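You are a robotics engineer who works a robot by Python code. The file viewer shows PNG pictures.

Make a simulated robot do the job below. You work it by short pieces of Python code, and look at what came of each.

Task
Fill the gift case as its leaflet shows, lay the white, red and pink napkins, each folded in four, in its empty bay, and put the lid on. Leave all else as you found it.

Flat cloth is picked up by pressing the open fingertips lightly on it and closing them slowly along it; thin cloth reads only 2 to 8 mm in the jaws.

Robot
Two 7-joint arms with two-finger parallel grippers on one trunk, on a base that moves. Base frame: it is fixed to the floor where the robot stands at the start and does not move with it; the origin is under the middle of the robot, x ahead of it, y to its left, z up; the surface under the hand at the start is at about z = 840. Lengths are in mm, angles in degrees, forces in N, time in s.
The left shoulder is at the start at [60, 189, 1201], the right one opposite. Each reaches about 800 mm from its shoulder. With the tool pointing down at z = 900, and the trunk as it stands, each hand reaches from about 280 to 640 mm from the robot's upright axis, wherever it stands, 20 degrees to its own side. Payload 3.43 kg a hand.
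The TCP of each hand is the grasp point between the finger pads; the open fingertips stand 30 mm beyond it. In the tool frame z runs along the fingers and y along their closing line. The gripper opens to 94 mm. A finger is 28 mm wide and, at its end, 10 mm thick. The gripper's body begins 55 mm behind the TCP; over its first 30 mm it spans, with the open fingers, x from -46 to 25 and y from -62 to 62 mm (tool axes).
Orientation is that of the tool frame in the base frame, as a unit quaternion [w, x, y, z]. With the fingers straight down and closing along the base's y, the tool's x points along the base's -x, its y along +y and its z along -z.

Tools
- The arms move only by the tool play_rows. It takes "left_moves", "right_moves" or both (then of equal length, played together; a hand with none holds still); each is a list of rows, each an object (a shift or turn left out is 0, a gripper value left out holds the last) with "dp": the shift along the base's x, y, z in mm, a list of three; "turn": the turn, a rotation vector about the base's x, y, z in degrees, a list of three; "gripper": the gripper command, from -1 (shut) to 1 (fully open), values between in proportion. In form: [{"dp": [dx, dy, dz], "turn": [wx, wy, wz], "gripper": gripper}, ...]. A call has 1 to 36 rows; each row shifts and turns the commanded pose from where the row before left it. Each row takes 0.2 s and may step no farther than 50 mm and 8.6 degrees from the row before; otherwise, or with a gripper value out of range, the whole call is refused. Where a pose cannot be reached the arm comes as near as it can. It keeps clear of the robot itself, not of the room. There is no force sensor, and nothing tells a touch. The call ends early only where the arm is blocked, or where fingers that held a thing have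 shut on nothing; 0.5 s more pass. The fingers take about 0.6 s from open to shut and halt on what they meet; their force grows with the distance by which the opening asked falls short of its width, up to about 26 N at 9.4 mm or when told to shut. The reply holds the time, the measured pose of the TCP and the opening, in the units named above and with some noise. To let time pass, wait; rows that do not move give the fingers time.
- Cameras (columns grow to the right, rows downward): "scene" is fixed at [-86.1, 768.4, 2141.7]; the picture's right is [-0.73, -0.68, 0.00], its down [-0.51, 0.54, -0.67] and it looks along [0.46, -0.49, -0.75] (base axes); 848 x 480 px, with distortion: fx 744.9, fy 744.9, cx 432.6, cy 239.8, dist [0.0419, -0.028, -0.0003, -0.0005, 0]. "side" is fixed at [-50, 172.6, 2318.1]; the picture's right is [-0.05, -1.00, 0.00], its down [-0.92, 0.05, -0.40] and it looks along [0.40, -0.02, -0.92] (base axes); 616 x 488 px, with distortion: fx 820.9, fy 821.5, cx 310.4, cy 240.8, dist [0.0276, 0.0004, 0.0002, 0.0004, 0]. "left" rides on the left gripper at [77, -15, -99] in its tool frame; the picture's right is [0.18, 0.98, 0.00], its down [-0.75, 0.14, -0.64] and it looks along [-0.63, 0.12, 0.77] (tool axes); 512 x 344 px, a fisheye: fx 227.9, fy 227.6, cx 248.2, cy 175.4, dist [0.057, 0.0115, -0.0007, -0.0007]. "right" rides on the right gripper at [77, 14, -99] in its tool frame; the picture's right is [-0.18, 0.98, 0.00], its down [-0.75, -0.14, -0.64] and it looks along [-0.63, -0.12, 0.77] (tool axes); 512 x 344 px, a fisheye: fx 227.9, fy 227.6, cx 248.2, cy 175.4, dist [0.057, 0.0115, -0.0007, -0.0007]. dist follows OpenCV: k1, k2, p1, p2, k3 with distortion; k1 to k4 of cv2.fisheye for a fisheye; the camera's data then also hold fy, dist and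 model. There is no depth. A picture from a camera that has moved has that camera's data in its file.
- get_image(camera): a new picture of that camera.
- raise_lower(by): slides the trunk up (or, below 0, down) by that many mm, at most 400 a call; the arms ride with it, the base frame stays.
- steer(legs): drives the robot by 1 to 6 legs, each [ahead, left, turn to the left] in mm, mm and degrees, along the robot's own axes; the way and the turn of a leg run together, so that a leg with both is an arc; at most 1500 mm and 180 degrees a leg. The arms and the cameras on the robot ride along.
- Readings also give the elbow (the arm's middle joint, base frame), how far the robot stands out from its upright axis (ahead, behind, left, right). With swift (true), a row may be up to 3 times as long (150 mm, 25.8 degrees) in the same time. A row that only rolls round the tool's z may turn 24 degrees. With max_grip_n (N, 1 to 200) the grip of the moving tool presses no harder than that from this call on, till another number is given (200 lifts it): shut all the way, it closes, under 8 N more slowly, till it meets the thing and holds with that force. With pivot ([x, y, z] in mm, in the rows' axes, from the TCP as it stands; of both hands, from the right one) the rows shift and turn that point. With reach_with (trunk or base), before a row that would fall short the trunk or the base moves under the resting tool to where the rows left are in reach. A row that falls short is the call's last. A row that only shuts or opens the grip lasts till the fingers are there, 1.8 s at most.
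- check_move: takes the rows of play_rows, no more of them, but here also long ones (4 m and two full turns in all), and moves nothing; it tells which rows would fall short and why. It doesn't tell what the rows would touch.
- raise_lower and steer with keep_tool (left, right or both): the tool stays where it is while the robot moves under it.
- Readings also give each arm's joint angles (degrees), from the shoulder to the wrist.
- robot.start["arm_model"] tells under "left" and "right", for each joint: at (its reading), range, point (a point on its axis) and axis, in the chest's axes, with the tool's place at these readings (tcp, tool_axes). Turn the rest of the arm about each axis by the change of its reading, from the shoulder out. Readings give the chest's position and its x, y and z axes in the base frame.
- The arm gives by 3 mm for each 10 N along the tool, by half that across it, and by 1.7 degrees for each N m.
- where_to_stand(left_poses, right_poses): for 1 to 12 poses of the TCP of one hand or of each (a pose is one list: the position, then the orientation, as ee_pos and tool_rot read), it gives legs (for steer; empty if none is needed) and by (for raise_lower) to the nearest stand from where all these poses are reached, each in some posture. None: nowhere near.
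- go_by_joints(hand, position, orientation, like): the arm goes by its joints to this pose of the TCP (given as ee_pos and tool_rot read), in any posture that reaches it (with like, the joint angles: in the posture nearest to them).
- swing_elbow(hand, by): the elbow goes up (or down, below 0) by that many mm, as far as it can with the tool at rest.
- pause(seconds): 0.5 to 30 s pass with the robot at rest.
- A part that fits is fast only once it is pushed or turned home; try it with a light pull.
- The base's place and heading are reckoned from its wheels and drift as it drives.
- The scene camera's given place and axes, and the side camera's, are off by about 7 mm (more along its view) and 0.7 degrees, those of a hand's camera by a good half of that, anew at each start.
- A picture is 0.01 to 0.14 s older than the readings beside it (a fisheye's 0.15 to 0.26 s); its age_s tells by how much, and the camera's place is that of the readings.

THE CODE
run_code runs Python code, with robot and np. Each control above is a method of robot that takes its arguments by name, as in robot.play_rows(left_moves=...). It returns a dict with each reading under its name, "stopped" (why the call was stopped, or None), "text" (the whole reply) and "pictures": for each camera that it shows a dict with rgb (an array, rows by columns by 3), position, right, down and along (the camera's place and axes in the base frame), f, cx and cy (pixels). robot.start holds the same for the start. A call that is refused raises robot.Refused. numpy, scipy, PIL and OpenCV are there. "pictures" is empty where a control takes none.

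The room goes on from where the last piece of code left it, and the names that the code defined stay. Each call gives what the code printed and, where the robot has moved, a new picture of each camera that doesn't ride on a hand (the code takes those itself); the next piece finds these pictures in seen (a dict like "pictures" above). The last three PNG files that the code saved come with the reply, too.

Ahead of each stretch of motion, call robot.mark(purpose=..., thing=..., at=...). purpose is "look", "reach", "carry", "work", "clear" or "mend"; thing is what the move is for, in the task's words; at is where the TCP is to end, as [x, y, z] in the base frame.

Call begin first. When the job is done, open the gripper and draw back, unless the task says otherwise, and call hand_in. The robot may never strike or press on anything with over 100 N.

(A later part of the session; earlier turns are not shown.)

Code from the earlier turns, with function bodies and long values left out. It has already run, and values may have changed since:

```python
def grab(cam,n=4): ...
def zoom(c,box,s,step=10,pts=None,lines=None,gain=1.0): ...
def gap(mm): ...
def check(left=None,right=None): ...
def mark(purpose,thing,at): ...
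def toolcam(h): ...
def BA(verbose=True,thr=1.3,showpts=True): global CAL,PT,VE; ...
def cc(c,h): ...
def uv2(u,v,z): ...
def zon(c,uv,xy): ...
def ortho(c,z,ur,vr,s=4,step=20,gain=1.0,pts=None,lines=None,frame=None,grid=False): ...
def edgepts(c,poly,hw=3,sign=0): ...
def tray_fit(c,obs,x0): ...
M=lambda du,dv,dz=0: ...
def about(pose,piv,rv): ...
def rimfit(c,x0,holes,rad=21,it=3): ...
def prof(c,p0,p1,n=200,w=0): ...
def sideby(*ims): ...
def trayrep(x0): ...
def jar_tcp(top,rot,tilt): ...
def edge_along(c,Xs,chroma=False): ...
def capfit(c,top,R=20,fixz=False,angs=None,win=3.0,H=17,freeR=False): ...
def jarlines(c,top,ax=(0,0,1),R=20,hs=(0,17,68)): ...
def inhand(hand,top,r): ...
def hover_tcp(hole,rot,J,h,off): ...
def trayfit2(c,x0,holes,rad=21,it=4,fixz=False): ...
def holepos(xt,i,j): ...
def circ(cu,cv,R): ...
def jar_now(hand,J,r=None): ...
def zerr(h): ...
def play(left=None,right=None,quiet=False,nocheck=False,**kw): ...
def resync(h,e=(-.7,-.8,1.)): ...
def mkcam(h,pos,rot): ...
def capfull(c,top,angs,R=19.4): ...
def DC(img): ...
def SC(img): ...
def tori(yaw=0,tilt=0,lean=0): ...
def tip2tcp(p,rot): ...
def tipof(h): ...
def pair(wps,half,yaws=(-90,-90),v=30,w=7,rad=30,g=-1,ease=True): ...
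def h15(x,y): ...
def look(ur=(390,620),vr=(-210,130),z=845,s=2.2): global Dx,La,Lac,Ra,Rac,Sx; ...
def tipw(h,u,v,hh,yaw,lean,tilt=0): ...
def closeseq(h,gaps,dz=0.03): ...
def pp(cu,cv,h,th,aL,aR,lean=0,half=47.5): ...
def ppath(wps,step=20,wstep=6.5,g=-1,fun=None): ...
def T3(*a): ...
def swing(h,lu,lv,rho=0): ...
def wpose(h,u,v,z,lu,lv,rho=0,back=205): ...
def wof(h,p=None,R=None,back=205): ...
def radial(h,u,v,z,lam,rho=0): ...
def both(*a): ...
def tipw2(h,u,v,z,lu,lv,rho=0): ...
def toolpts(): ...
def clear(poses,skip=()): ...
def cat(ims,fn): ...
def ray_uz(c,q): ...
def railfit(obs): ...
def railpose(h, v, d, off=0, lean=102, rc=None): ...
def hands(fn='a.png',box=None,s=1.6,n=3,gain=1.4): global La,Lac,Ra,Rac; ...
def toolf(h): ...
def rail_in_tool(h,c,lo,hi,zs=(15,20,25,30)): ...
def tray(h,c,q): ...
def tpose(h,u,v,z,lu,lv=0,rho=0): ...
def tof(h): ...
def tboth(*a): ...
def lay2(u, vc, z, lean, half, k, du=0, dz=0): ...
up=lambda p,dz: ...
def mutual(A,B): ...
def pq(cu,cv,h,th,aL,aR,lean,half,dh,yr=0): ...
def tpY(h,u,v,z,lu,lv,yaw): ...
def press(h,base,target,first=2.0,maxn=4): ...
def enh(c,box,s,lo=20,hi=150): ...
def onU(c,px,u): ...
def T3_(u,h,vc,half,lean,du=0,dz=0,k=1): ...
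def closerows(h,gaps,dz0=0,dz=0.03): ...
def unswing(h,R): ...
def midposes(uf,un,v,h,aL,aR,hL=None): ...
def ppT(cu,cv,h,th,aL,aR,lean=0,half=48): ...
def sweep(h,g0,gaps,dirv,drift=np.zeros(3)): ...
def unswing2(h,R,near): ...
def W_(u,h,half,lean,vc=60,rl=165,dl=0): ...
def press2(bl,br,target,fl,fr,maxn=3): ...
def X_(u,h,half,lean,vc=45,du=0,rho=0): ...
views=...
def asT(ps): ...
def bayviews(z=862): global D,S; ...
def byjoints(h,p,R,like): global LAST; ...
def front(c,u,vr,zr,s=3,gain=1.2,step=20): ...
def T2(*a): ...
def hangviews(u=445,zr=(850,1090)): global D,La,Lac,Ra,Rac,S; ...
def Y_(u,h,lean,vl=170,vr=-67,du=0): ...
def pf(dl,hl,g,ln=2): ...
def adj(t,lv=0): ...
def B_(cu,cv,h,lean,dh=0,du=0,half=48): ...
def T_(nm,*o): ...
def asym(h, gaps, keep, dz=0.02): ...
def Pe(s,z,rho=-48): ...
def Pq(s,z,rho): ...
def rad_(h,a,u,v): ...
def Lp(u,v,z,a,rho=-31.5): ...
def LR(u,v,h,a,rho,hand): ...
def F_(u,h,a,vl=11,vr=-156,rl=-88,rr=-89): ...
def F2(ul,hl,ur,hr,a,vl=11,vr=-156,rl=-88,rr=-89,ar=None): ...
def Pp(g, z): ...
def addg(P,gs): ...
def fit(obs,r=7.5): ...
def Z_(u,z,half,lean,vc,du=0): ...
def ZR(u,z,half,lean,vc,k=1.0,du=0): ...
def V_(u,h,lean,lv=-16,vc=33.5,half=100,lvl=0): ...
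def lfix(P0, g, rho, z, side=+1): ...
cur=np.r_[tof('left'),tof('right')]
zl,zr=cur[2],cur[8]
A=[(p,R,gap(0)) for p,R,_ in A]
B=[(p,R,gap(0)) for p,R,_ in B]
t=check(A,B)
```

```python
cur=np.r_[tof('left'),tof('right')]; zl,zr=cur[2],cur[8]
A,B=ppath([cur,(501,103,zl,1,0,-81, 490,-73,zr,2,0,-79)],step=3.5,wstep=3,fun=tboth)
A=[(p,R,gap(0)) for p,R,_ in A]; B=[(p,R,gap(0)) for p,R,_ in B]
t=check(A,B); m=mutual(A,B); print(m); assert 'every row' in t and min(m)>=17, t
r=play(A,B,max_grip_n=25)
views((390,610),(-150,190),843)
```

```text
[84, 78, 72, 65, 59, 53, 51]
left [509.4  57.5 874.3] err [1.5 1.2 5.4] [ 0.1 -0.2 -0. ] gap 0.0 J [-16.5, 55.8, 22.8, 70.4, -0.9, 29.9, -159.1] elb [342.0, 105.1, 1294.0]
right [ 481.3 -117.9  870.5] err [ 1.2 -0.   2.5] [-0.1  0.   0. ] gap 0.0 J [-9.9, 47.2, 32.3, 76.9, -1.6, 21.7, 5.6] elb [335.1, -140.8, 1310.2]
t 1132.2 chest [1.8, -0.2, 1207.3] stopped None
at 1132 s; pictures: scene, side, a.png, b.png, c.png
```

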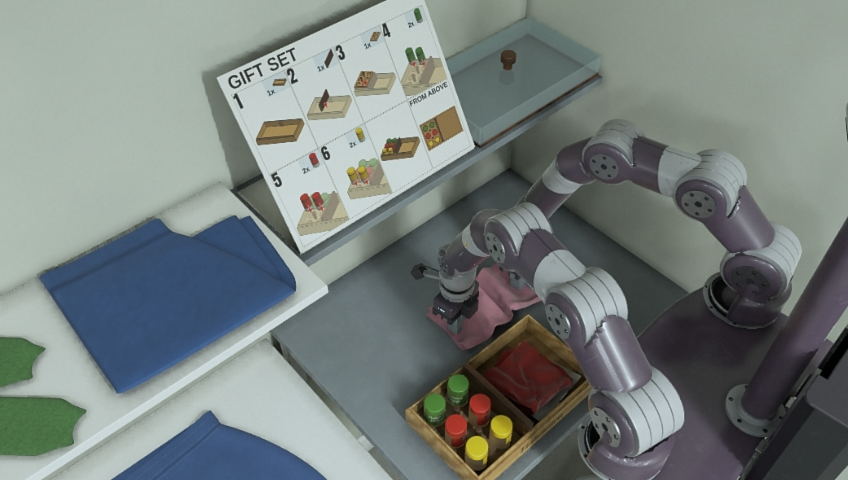

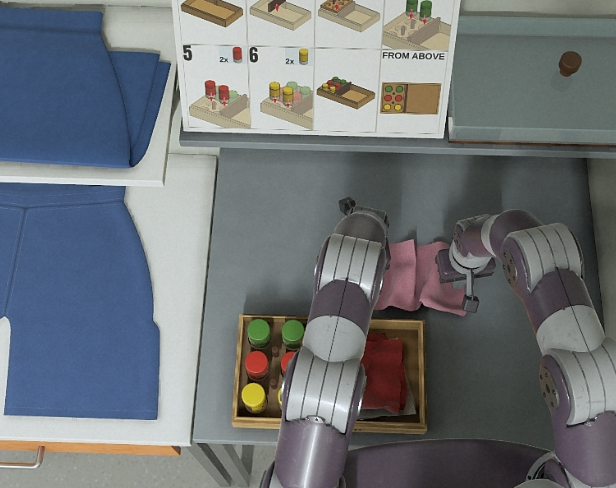

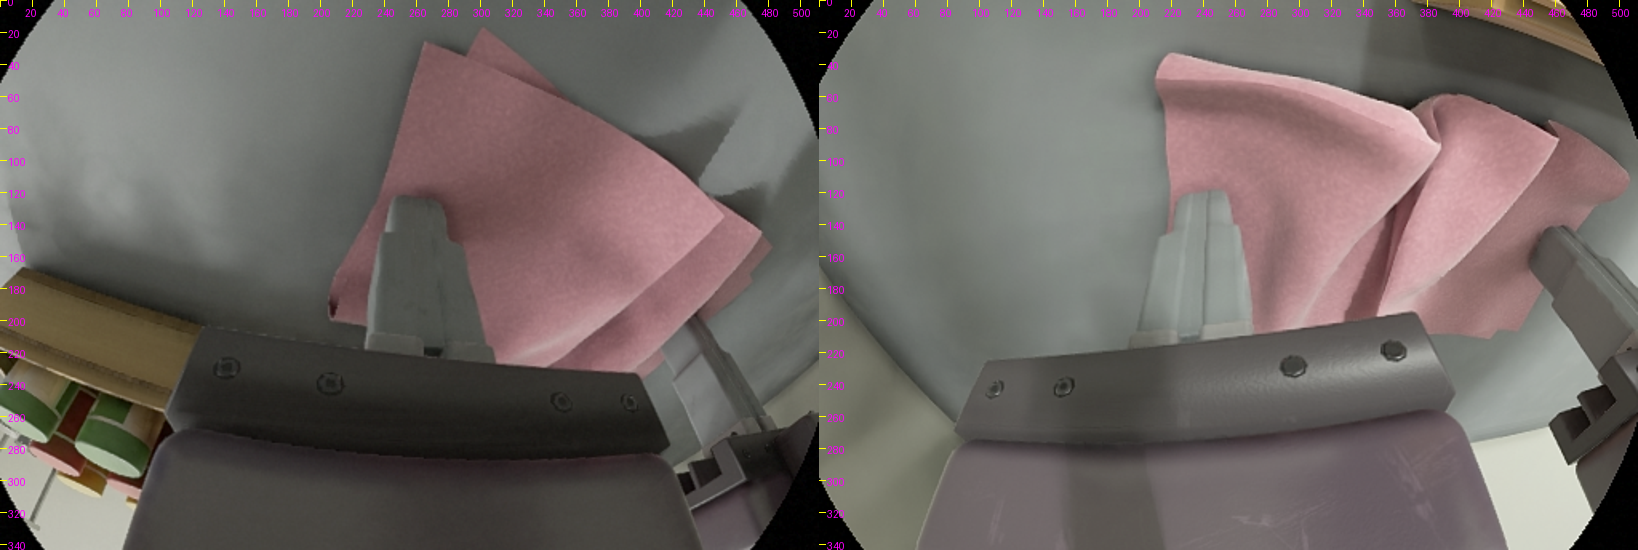

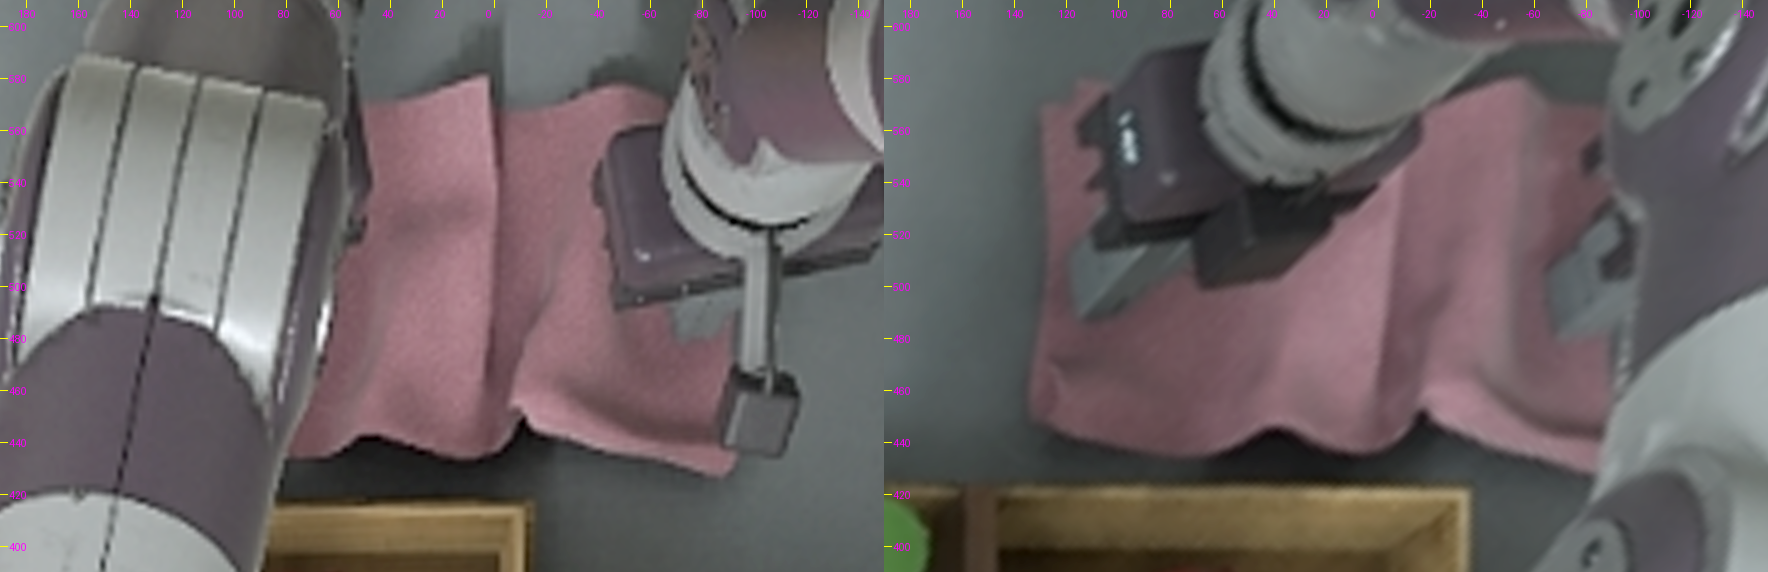

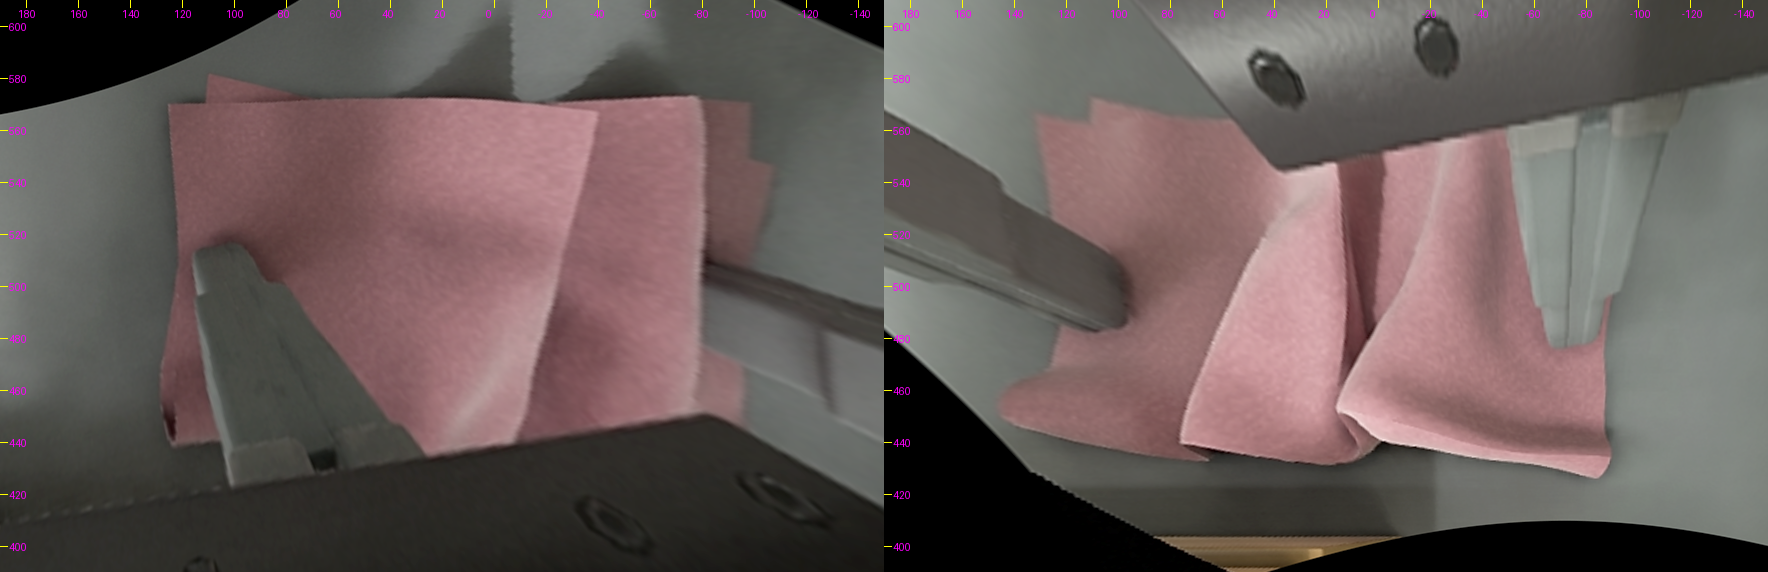

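```python
cur=np.r_[tof('left'),tof('right')]; zl,zr=cur[2],cur[8]
mark('mend','pink napkin',tpose('left',501,140,zl,1,0,-81)[0])
A,B=ppath([cur,(501,140,zl,1,0,-81, 490,-99,zr,2,0,-79)],step=6,wstep=3,fun=tboth)
A=[(p,R,gap(0)) for p,R,_ in A]; B=[(p,R,gap(0)) for p,R,_ in B]
w1=[(501,140,zl,1,0,-81, 490,-99,zr,2,0,-79),(502,139,860,1,0,-81, 489,-98,860,3,0,-79),(545,110,875,1,0,-82, 462,-70,876,9,2,-80),(553,50,874,1,-0.3,-84, 452,-15,874,11,2,-82),(551,17,866,1,-0.3,-85, 452,25,868,11,1,-83)]
A1,B1=ppath(w1,step=16,wstep=6,fun=tboth); n=len(A1)
A1=[(p,R,gap(min(62,62*max(0,i-2)/6))) for i,(p,R,_) in enumerate(A1)]; B1=[(p,R,gap(min(58,58*max(0,i-2)/6))) for i,(p,R,_) in enumerate(B1)]
A+=A1;B+=B1
t=check(A,B); m=mutual(A,B); print(len(A),t,m); print(clear(A1)); print(clear(B1)); assert 'every row' in t and min(m)>=17, t
r=play(A,B,max_grip_n=25)
views((390,610),(-150,190),843)
```

```text
22 every row is in reach [54, 63, 72, 82, 91, 101, 110, 113, 113, 112, 105, 86, 68, 54, 41, 36, 47, 39, 42, 29, 25, 28]
{'shelf': (77, 5), 'leaflet': (92, 5), 'wshelf': (240, 2), 'wall': (293, 13), 'case': (52, 0), 'jars': (56, 0), 'table': (4, 0)}
{'shelf': (92, 2), 'leaflet': (126, 2), 'wshelf': (354, 13), 'wall': (176, 0), 'case': (23, 11), 'jars': (102, 13), 'table': (3, 0)}
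left [551.2 -33.2 899.1] err [1.5 0.6 3.1] [ 0.  -0.1 -0. ] gap 61.8 J [-24.5, 67.7, 12.0, 52.6, -0.1, 46.6, -155.7] elb [342.1, 60.9, 1262.1]
right [447.8 -16.6 898.4] err [1.2 0.2 1. ] [0.1 0.  0.1] gap 58.1 J [-26.4, 33.0, 46.1, 77.9, -20.8, 13.8, 44.4] elb [282.9, -78.1, 1336.0]
t 1137.0 chest [3.0, -0.2, 1207.1] stopped None
at 1137 s; pictures: scene, side, a.png, b.png, c.png
```

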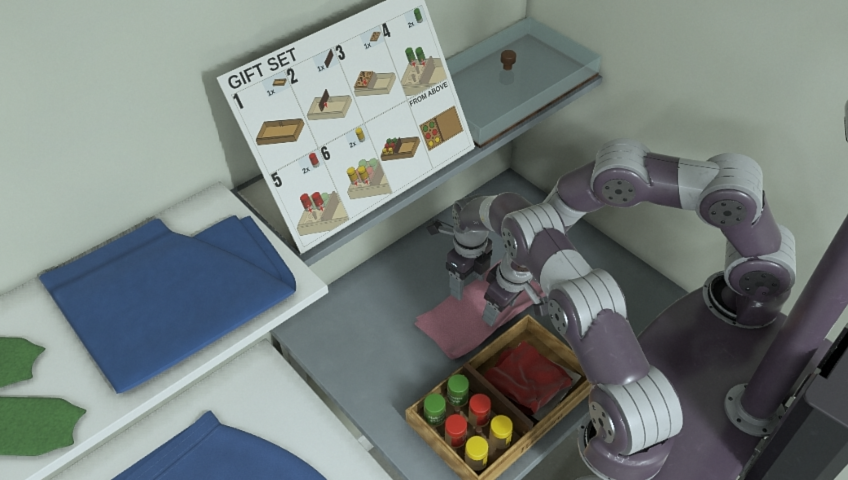

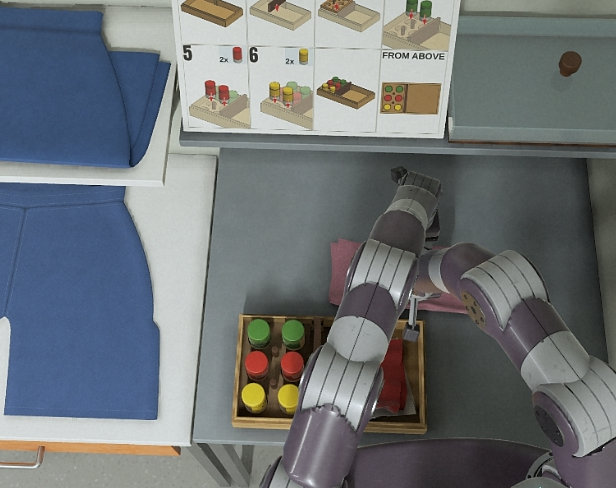

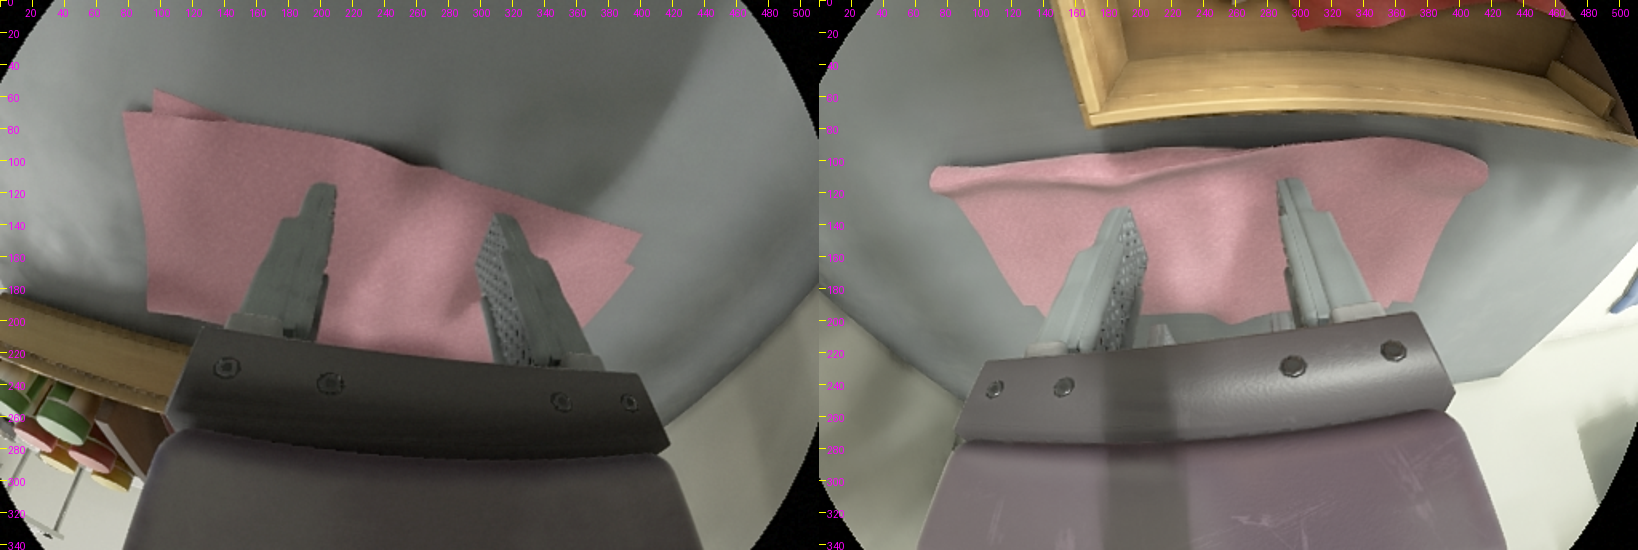

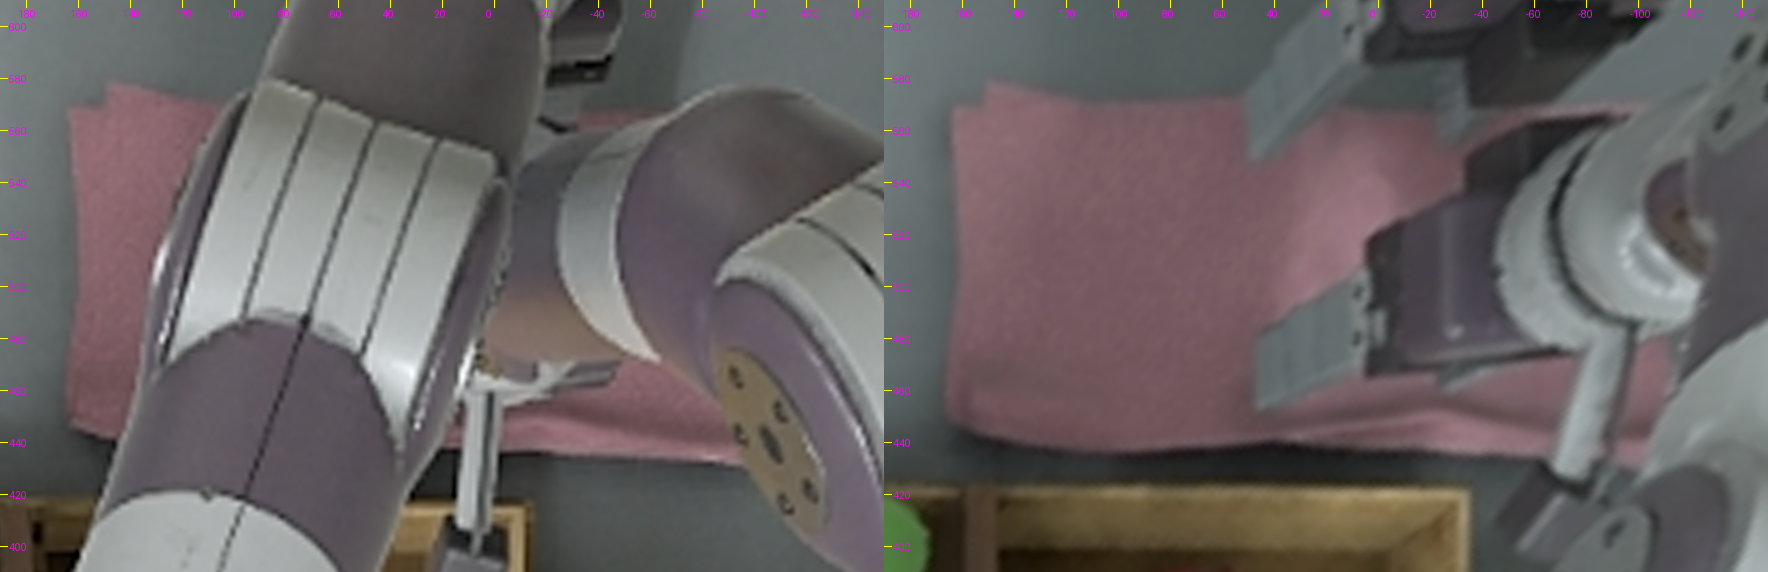

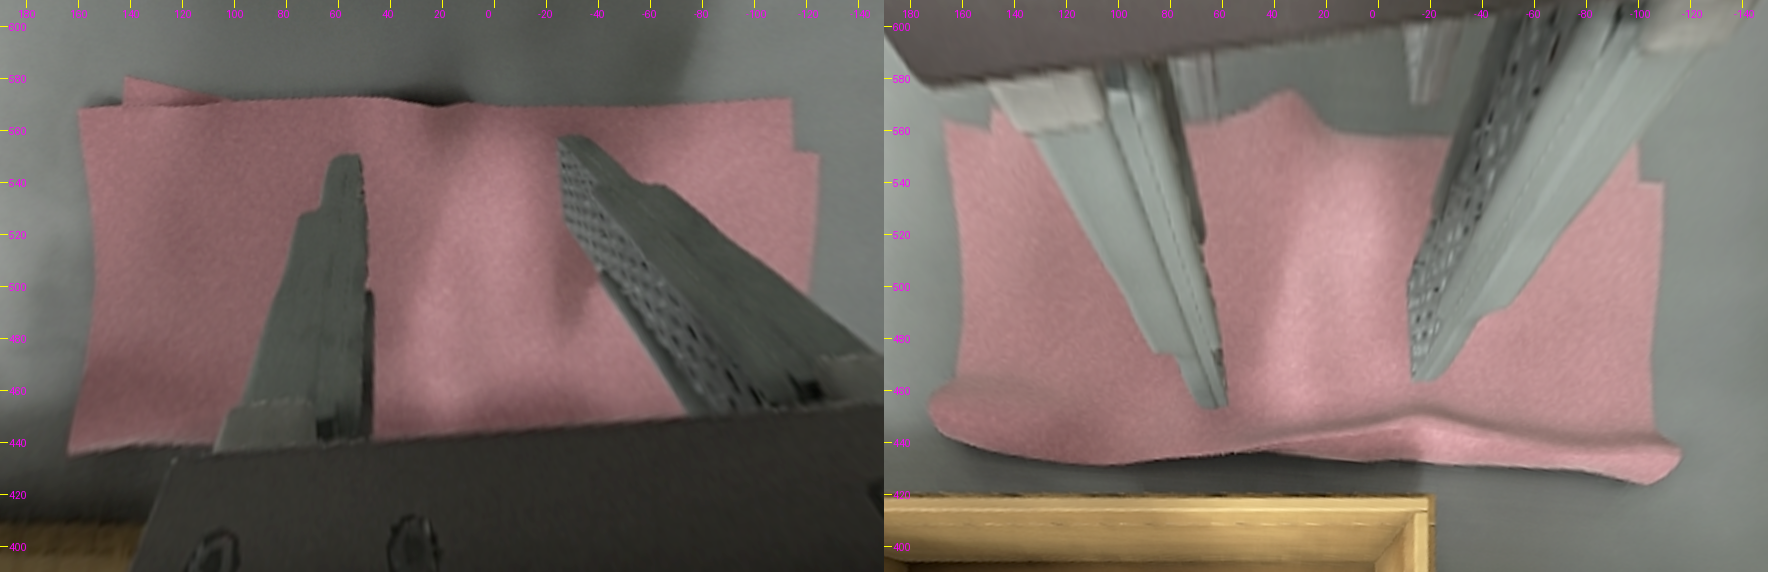

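```python
cur=np.r_[tof('left'),tof('right')]
A,B=ppath([cur,(548,16,847,1,-0.3,-86, 449.5,29,846,10,1,-84)],step=8,wstep=6,fun=tboth)
A=[(p,R,gap(64)) for p,R,_ in A]; B=[(p,R,gap(60)) for p,R,_ in B]
t=check(A,B); m=mutual(A,B); print(m,clear(B)); assert 'every row' in t and min(m)>=17, t
mark('reach','pink napkin',A[-1][0])
r=play(A,B,max_grip_n=25)
bl,br=zerr('left'),zerr('right'); print(bl,br)
press2(min(bl,3.5),min(br,1.3),1.8,6.8,7.0,maxn=3)
r=play(closerows('left',[60.5,57,53.5,50,46.5]),closerows('right',[57,54,51,48,45]),max_grip_n=25)
Ra=grab('right',8); Rac=cc(Ra,'right'); La=grab('left',8); Lac=cc(La,'left')
cat([zoom(Lac,(60,40,420,220),4.2,step=10,gain=1.4)],'c.png')
cat([ortho(Lac,843,(400,600),(-150,190),s=2.6,gain=1.2),ortho(Rac,843,(400,600),(-150,190),s=2.6,gain=1.2)],'b.png')
```

```text
[28, 28, 28, 28, 28] {'shelf': (131, 0), 'leaflet': (141, 0), 'wshelf': (354, 0), 'wall': (300, 0), 'case': (19, 4), 'jars': (93, 4), 'table': (4, 4)}
left [547.7 -33.5 880.6] err [1.1 1.  3.6] [0.  0.2 0. ] gap 64.8 J [-24.6, 70.0, 12.3, 51.4, -0.1, 45.4, -156.7] elb [343.2, 58.9, 1249.0]
right [445.9 -13.  876.4] err [ 0.9 -0.3  0.9] [-0.   0.3  0.1] gap 60.2 J [-26.7, 37.5, 45.4, 75.4, -18.9, 13.5, 43.9] elb [291.0, -72.8, 1319.0]
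t 1138.7 chest [2.8, -0.1, 1207.0] stopped None
3.604980357007662 0.8603133926586679
left 840.2 over 1.2
right 839.0 over 2.1
left 839.5 over 1.79
right 839.0 over 2.1
left [548.  -33.9 874.8] err [1.4 0.6 5.4] [-0.1 -0.1 -0.2] gap 46.6 J [-24.7, 70.9, 12.3, 50.8, -0.2, 44.8, -156.7] elb [343.1, 59.1, 1243.9]
right [446.6 -12.7 871.6] err [ 1.6 -0.   3.2] [0.1 0.1 0.1] gap 44.6 J [-26.7, 38.3, 45.9, 74.5, -19.8, 12.9, 44.9] elb [292.0, -71.9, 1314.1]
t 1161.3 chest [2.0, 0.2, 1207.1] stopped None
at 1161 s; pictures: scene, side, c.png, b.png
```

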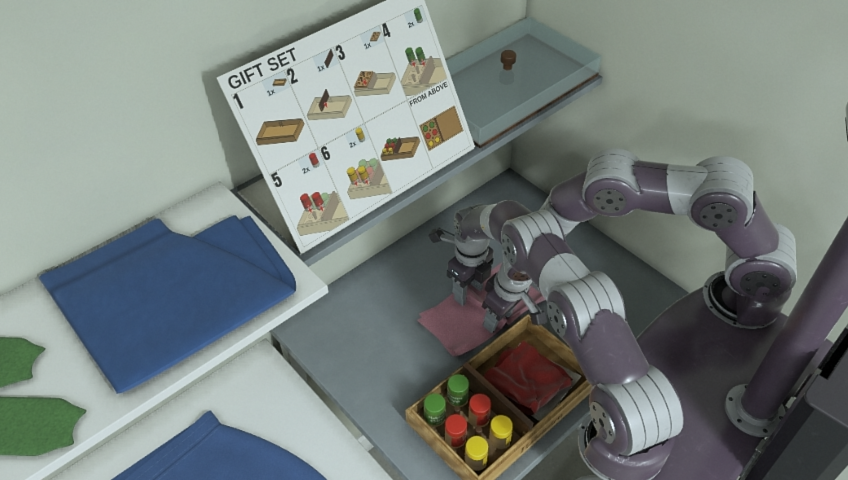

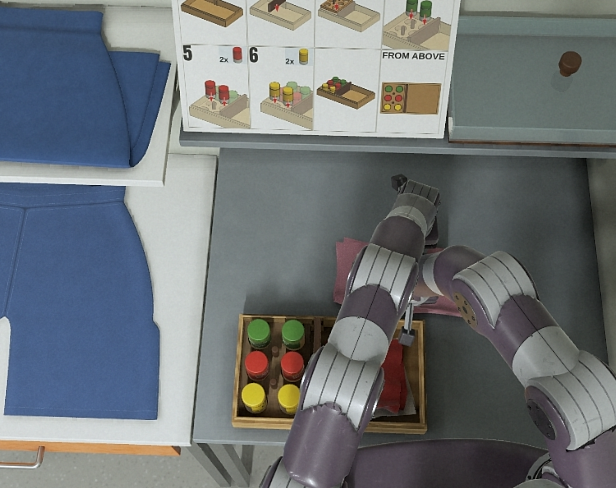

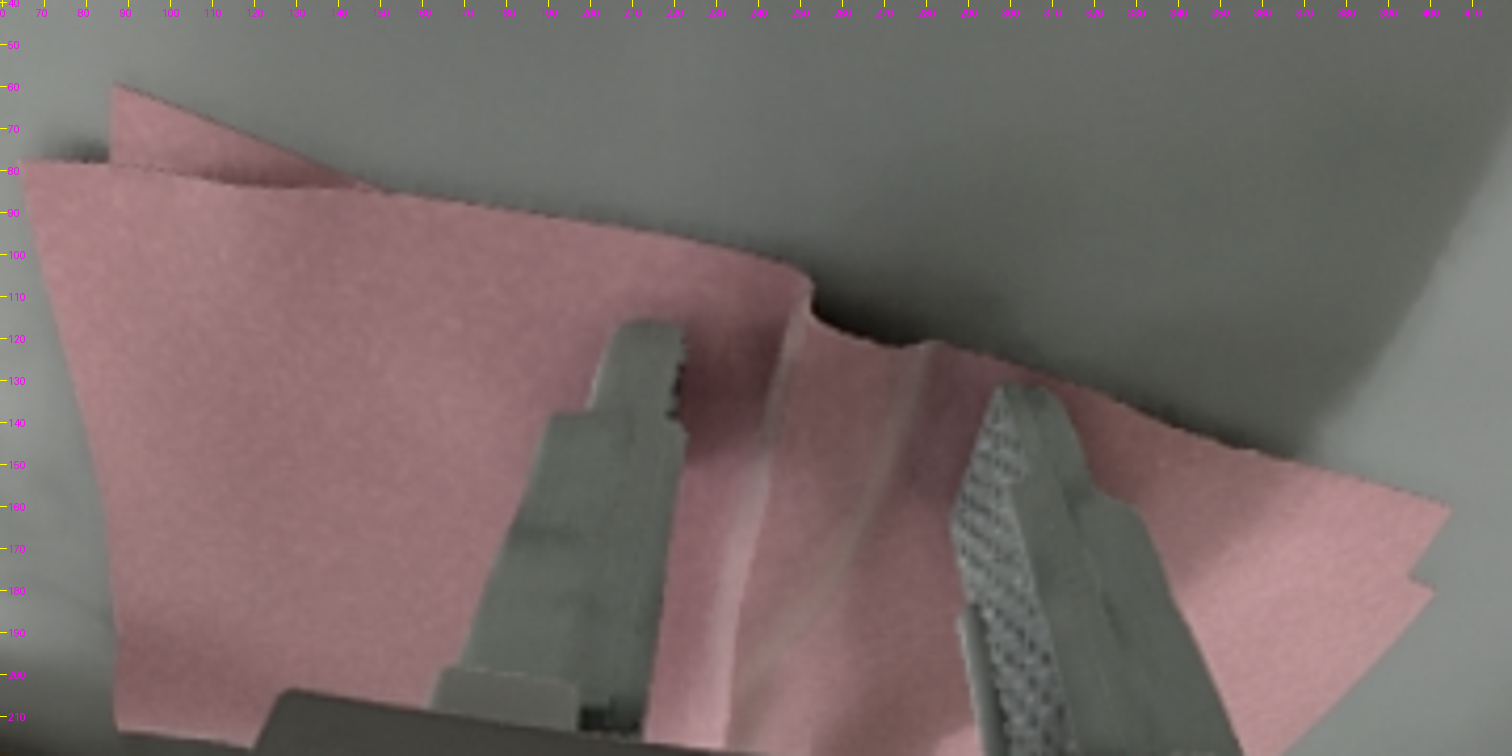

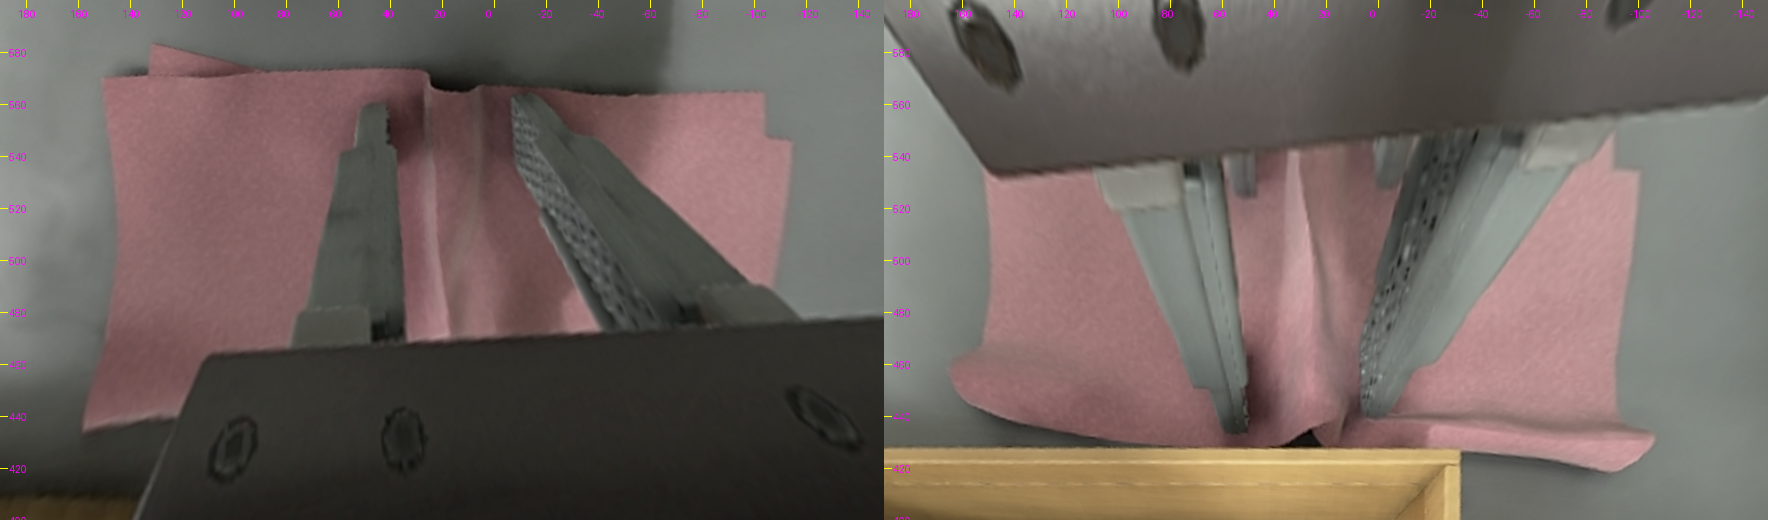

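```python
r=play(closerows('left',[43,39.5,36,32.5,29,25.5,22],dz0=0.3,dz=0),closerows('right',[41.5,38,34.5,31,27.5,24,20.5],dz0=0.5,dz=0),max_grip_n=25)
Ra=grab('right',8); Rac=cc(Ra,'right'); La=grab('left',8); Lac=cc(La,'left')
cat([zoom(Lac,(170,80,350,200),4.6,step=10,gain=1.5),zoom(Rac,(150,80,330,200),4.6,step=10,gain=1.1)],'c.png')
cat([ortho(Lac,843,(400,600),(-150,190),s=2.6,gain=1.2),ortho(Rac,843,(400,600),(-150,190),s=2.6,gain=1.2)],'b.png')
```

```text
left [548.1 -33.5 874.9] err [1.5 1.  5.2] [-0.2 -0.1 -0.2] gap 21.9 J [-24.5, 70.9, 12.3, 50.7, 0.0, 44.8, -157.0] elb [343.8, 59.1, 1244.0]
right [446.7 -12.3 871.6] err [1.7 0.4 2.7] [0.1 0.1 0.3] gap 21.0 J [-26.7, 38.5, 45.6, 74.5, -19.5, 13.0, 44.3] elb [292.0, -71.9, 1314.1]
t 1178.5 chest [1.9, 0.1, 1207.1] stopped None
at 1178 s; pictures: scene, side, c.png, b.png
```

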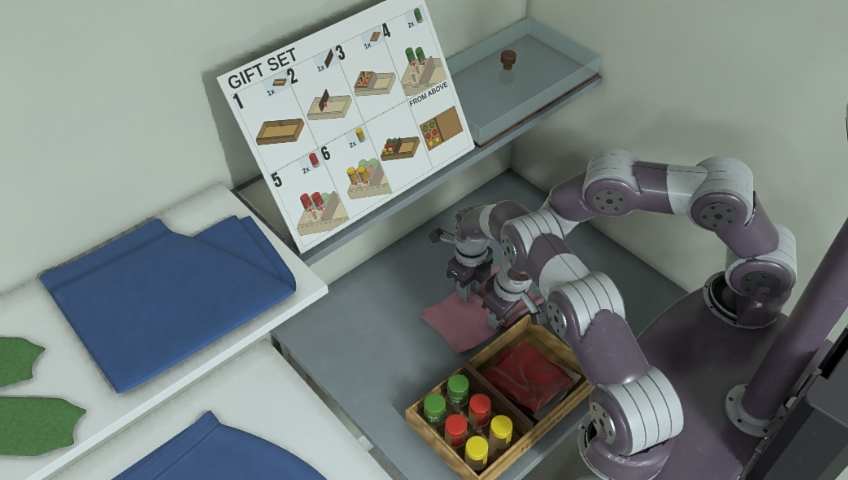

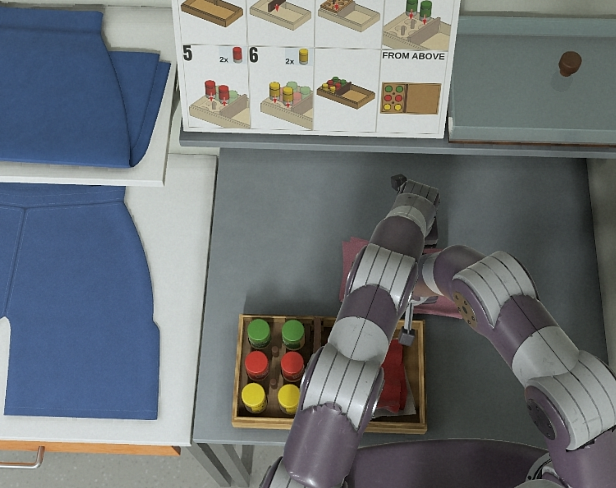

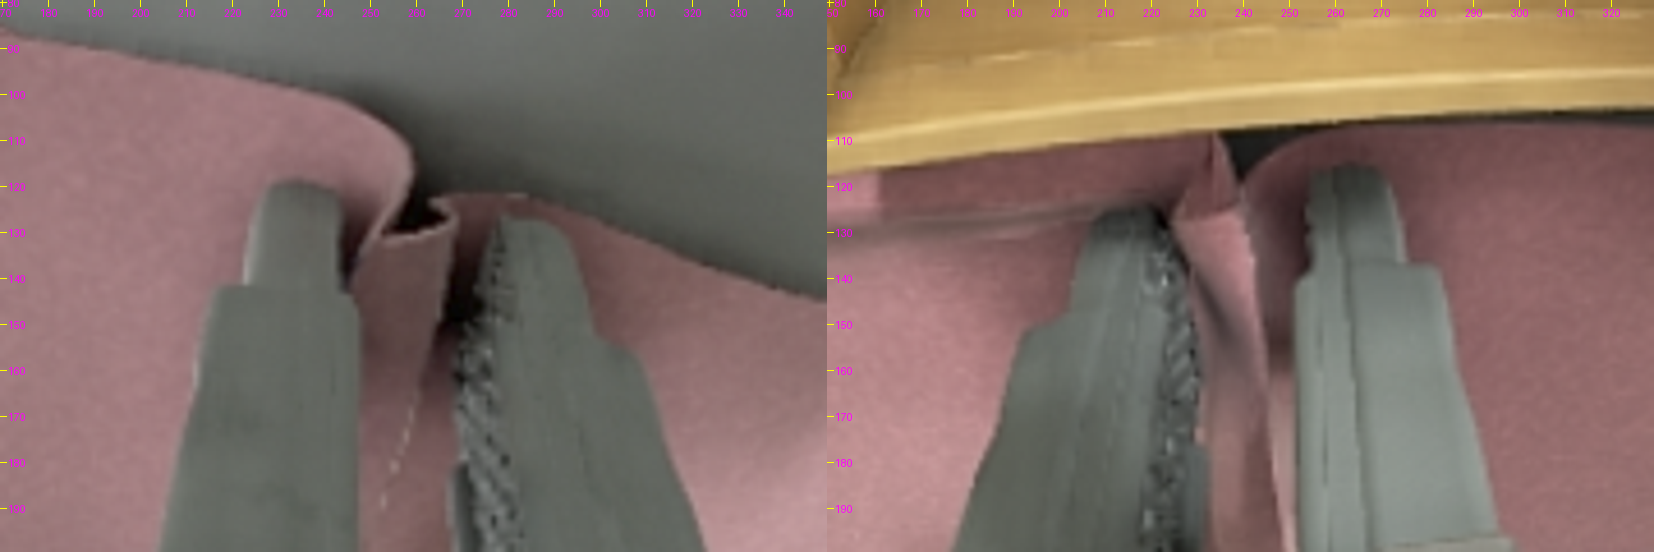

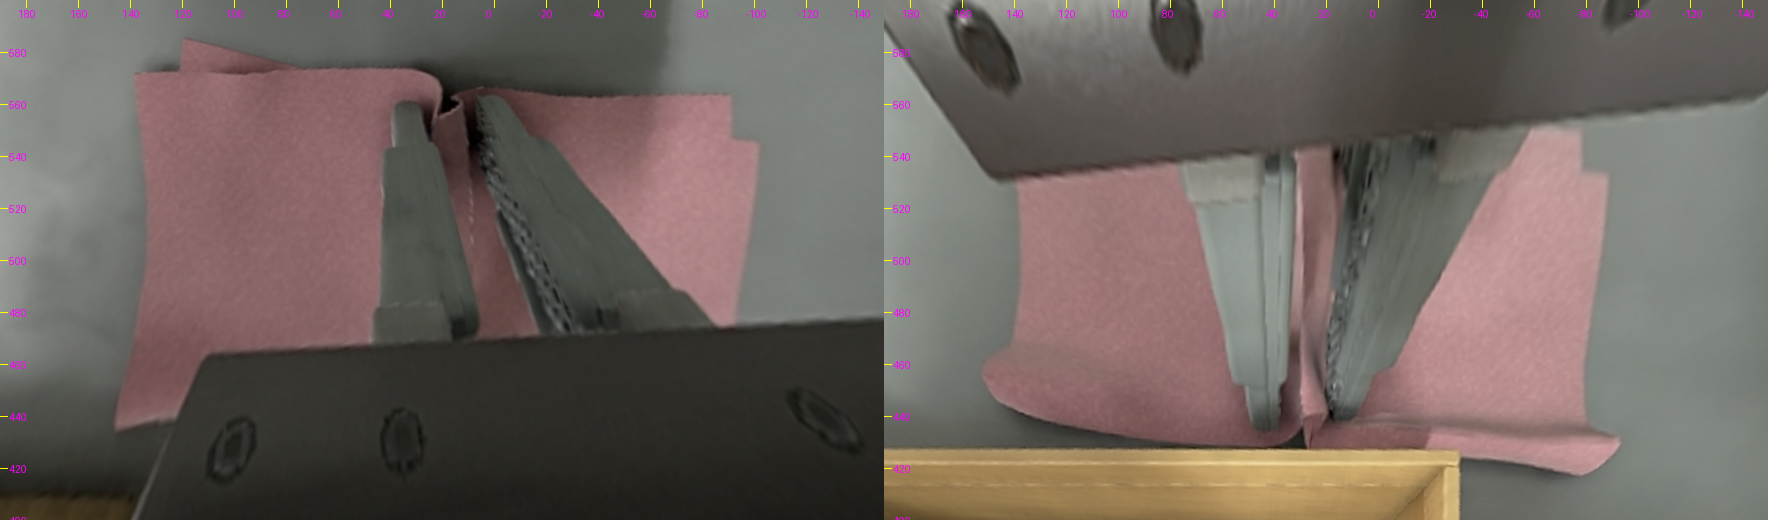

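```python
r=play(closerows('left',[18.5,15,12,-1],dz0=0.2,dz=0),closerows('right',[17.5,14.5,12,-1],dz0=0.2,dz=0),max_grip_n=26)
Ra=grab('right',8); Rac=cc(Ra,'right'); La=grab('left',8); Lac=cc(La,'left')
cat([zoom(Lac,(170,80,350,200),4.6,step=10,gain=1.5),zoom(Rac,(150,80,330,200),4.6,step=10,gain=1.1)],'c.png')
cat([ortho(Lac,843,(400,600),(-150,190),s=2.6,gain=1.2),ortho(Rac,843,(400,600),(-150,190),s=2.6,gain=1.2)],'b.png')
```

```text
left [547.4 -33.6 875.1] err [0.8 0.9 5.2] [-0.1  0.2 -0.2] gap 3.4 J [-24.5, 70.9, 12.2, 50.7, 0.2, 45.1, -157.1] elb [343.8, 59.1, 1244.0]
right [446.9 -12.5 871.7] err [1.9 0.2 2.6] [ 0.2 -0.   0.4] gap 8.6 J [-26.7, 38.3, 45.8, 74.6, -19.6, 12.8, 44.4] elb [292.0, -71.9, 1314.1]
t 1180.3 chest [2.2, 0.2, 1207.1] stopped None
at 1180 s; pictures: scene, side, c.png, b.png
```

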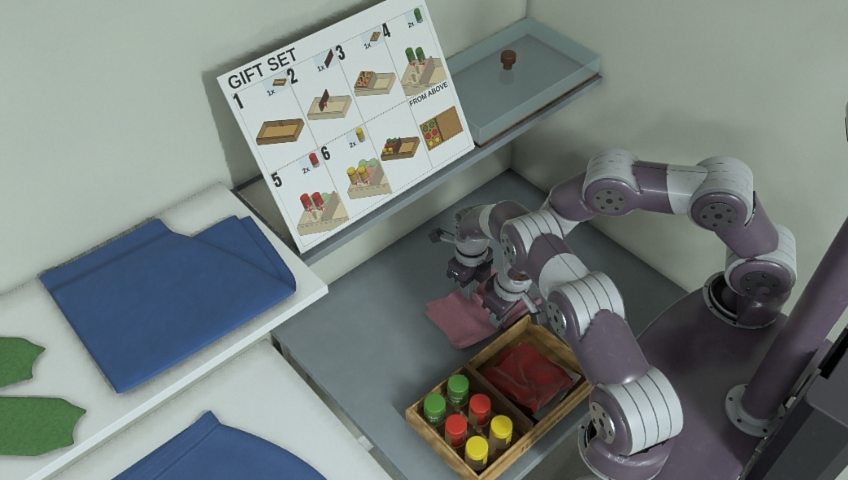

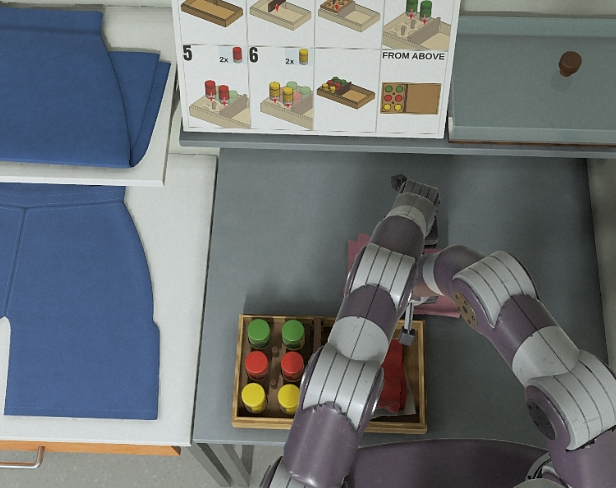

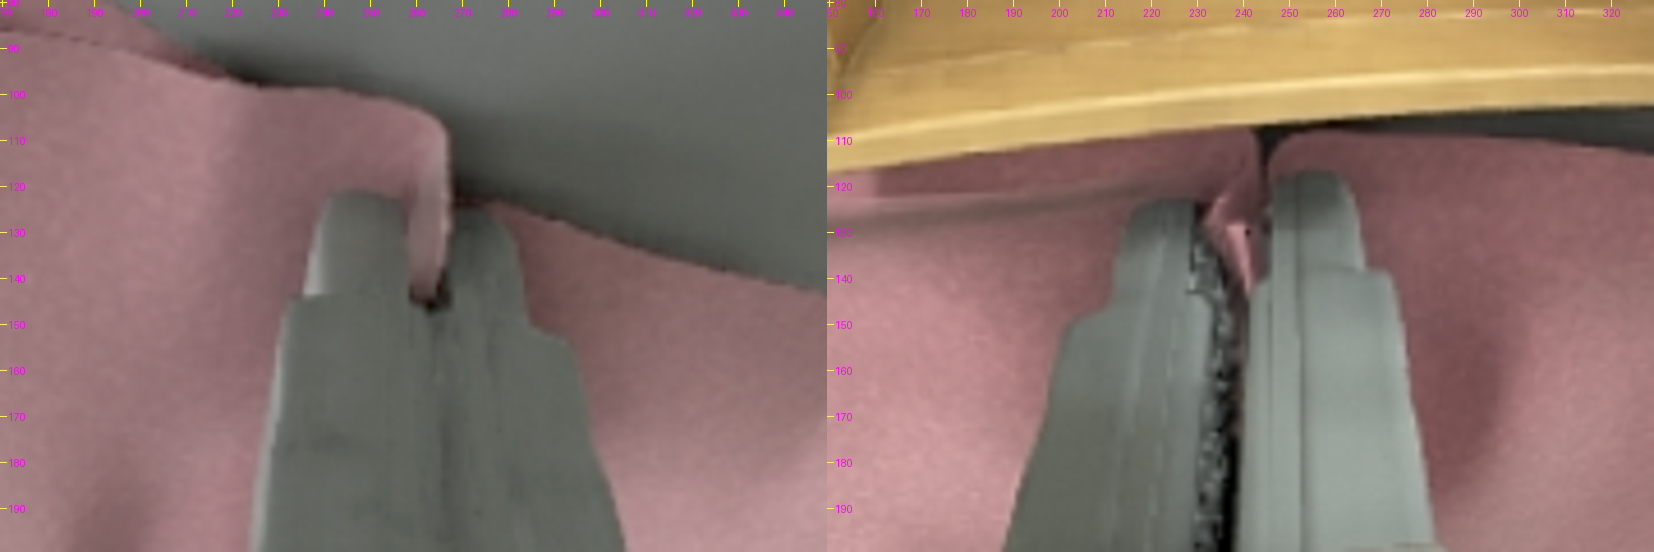

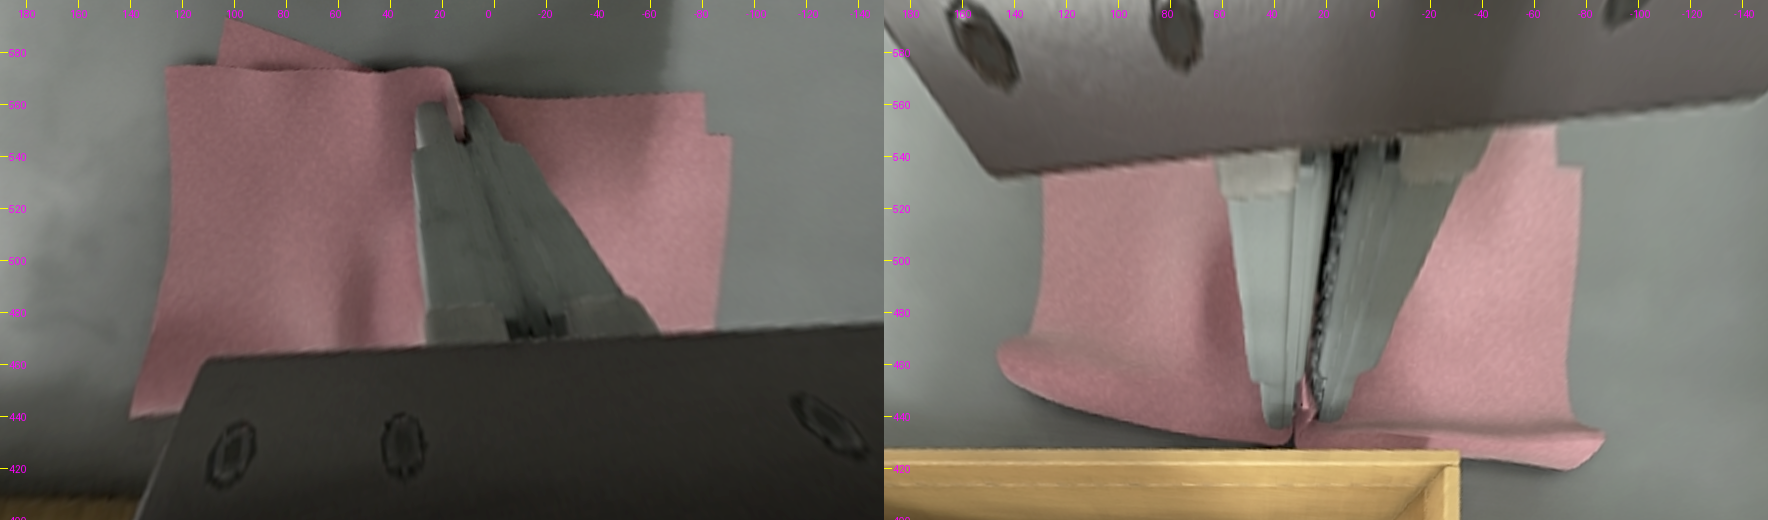

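```python
cur=np.r_[tof('left'),tof('right')]; print(cur.round(1))
for a in [(502,-19,35,4,-1,13,6,48.5),(496,-16,72,9,-1,14,11,48.5),(486,-4,112,26,-1,13,16,48),(474,25,148,53,-1,13.5,14,47),(450,80,178,90,-1,13.5,11,45)]:
    print(np.round(asT(ppT(*a)),1))
print(np.round(B_(428,86,152,11,0,0,45.5),1)); print(np.round(B_(249,87,25,4,0,0,46),1))
```

```text
[548.   16.  839.9   1.   -0.3 -86.  449.5  29.  839.6  10.    1.  -84. ]
[551.4 -15.6 878.5   5.   -0.1 -86.  452.6 -18.4 875.   19.    0.9 -86. ]
[544.9  -8.4 915.5  10.   -0.2 -81.  447.1 -19.6 912.   24.8   2.2 -80.8]
[530.1  17.  955.5  15.1  -0.4 -64.1 441.9 -21.  952.   27.6   5.9 -63.2]
[503.3  62.5 991.5  13.4  -0.8 -37.1 444.7  -8.5 988.   22.   11.  -35.7]
[ 451.   125.  1021.5   11.    -1.    -0.1  449.    39.  1018.    10.8   13.6    1.3]
[429.  131.5 995.5  11.   -1.   -0.1 427.   44.5 992.   10.8  13.6   1.3]
[250.  133.  868.5   4.   -1.   -0.  248.   45.  865.    3.9  13.5   0.5]
at 1180 s; pictures: none, as the robot has not moved
```

```python
wps=[cur,adj(asT(ppT(499,23,35,-2,-1,11,3,49.3)),3),adj(asT(ppT(494,25,70,6,-1,13.5,10,49)),4),adj(asT(ppT(486,32,108,26,-1,13,16,48.3)),3),asT(ppT(474,50,140,53,-1,13.5,14,47.3)),asT(ppT(450,80,166,90,-1,13.5,11,46))]
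A,B=ppath(wps,step=11,wstep=5.5,fun=tboth)
t=check(A,B); m=mutual(A,B); print(len(A),t,m); print(clear(A)); print(clear(B))
assert 'every row' in t and min(m)>=17 and len(A)<=36
mark('carry','pink napkin',A[-1][0])
r=play(A,B,max_grip_n=26)
S=SC(grab('scene',6)); D=DC(grab('side',6)); hands('b.png')
cat([zoom(S,(440,255,540,355),8,step=10,gain=1.3),zoom(D,(340,240,440,340),8,step=10,gain=1.3)],'a.png')
```

```text
27 every row is in reach [26, 24, 25, 26, 28, 30, 32, 32, 30, 29, 28, 27, 27, 26, 26, 25, 25, 25, 26, 27, 26, 24, 23, 21, 20, 19, 19]
{'shelf': (28, 9), 'leaflet': (41, 10), 'wshelf': (196, 26), 'wall': (293, 0), 'case': (97, 0), 'jars': (105, 26), 'table': (3, 0)}
{'shelf': (92, 26), 'leaflet': (95, 26), 'wshelf': (358, 1), 'wall': (233, 20), 'case': (18, 0), 'jars': (92, 0), 'table': (0, 0)}
left [ 456.6   86.  1043.2] err [1.5 1.1 4.3] [-0.   0.3  0. ] gap 3.4 J [-15.0, 15.6, 31.3, 97.0, -1.7, 25.3, -79.0] elb [236.1, 141.9, 1444.2]
right [ 445.8   -9.7 1036.5] err [1.4 0.4 1.9] [-0.2  0.3 -0.1] gap 2.7 J [-21.5, 40.6, -13.4, 123.8, -151.6, -15.1, 88.9] elb [251.9, -113.1, 1453.0]
t 1186.1 chest [2.0, 0.5, 1206.9] stopped None
at 1187 s; pictures: scene, side, b.png, a.png
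```

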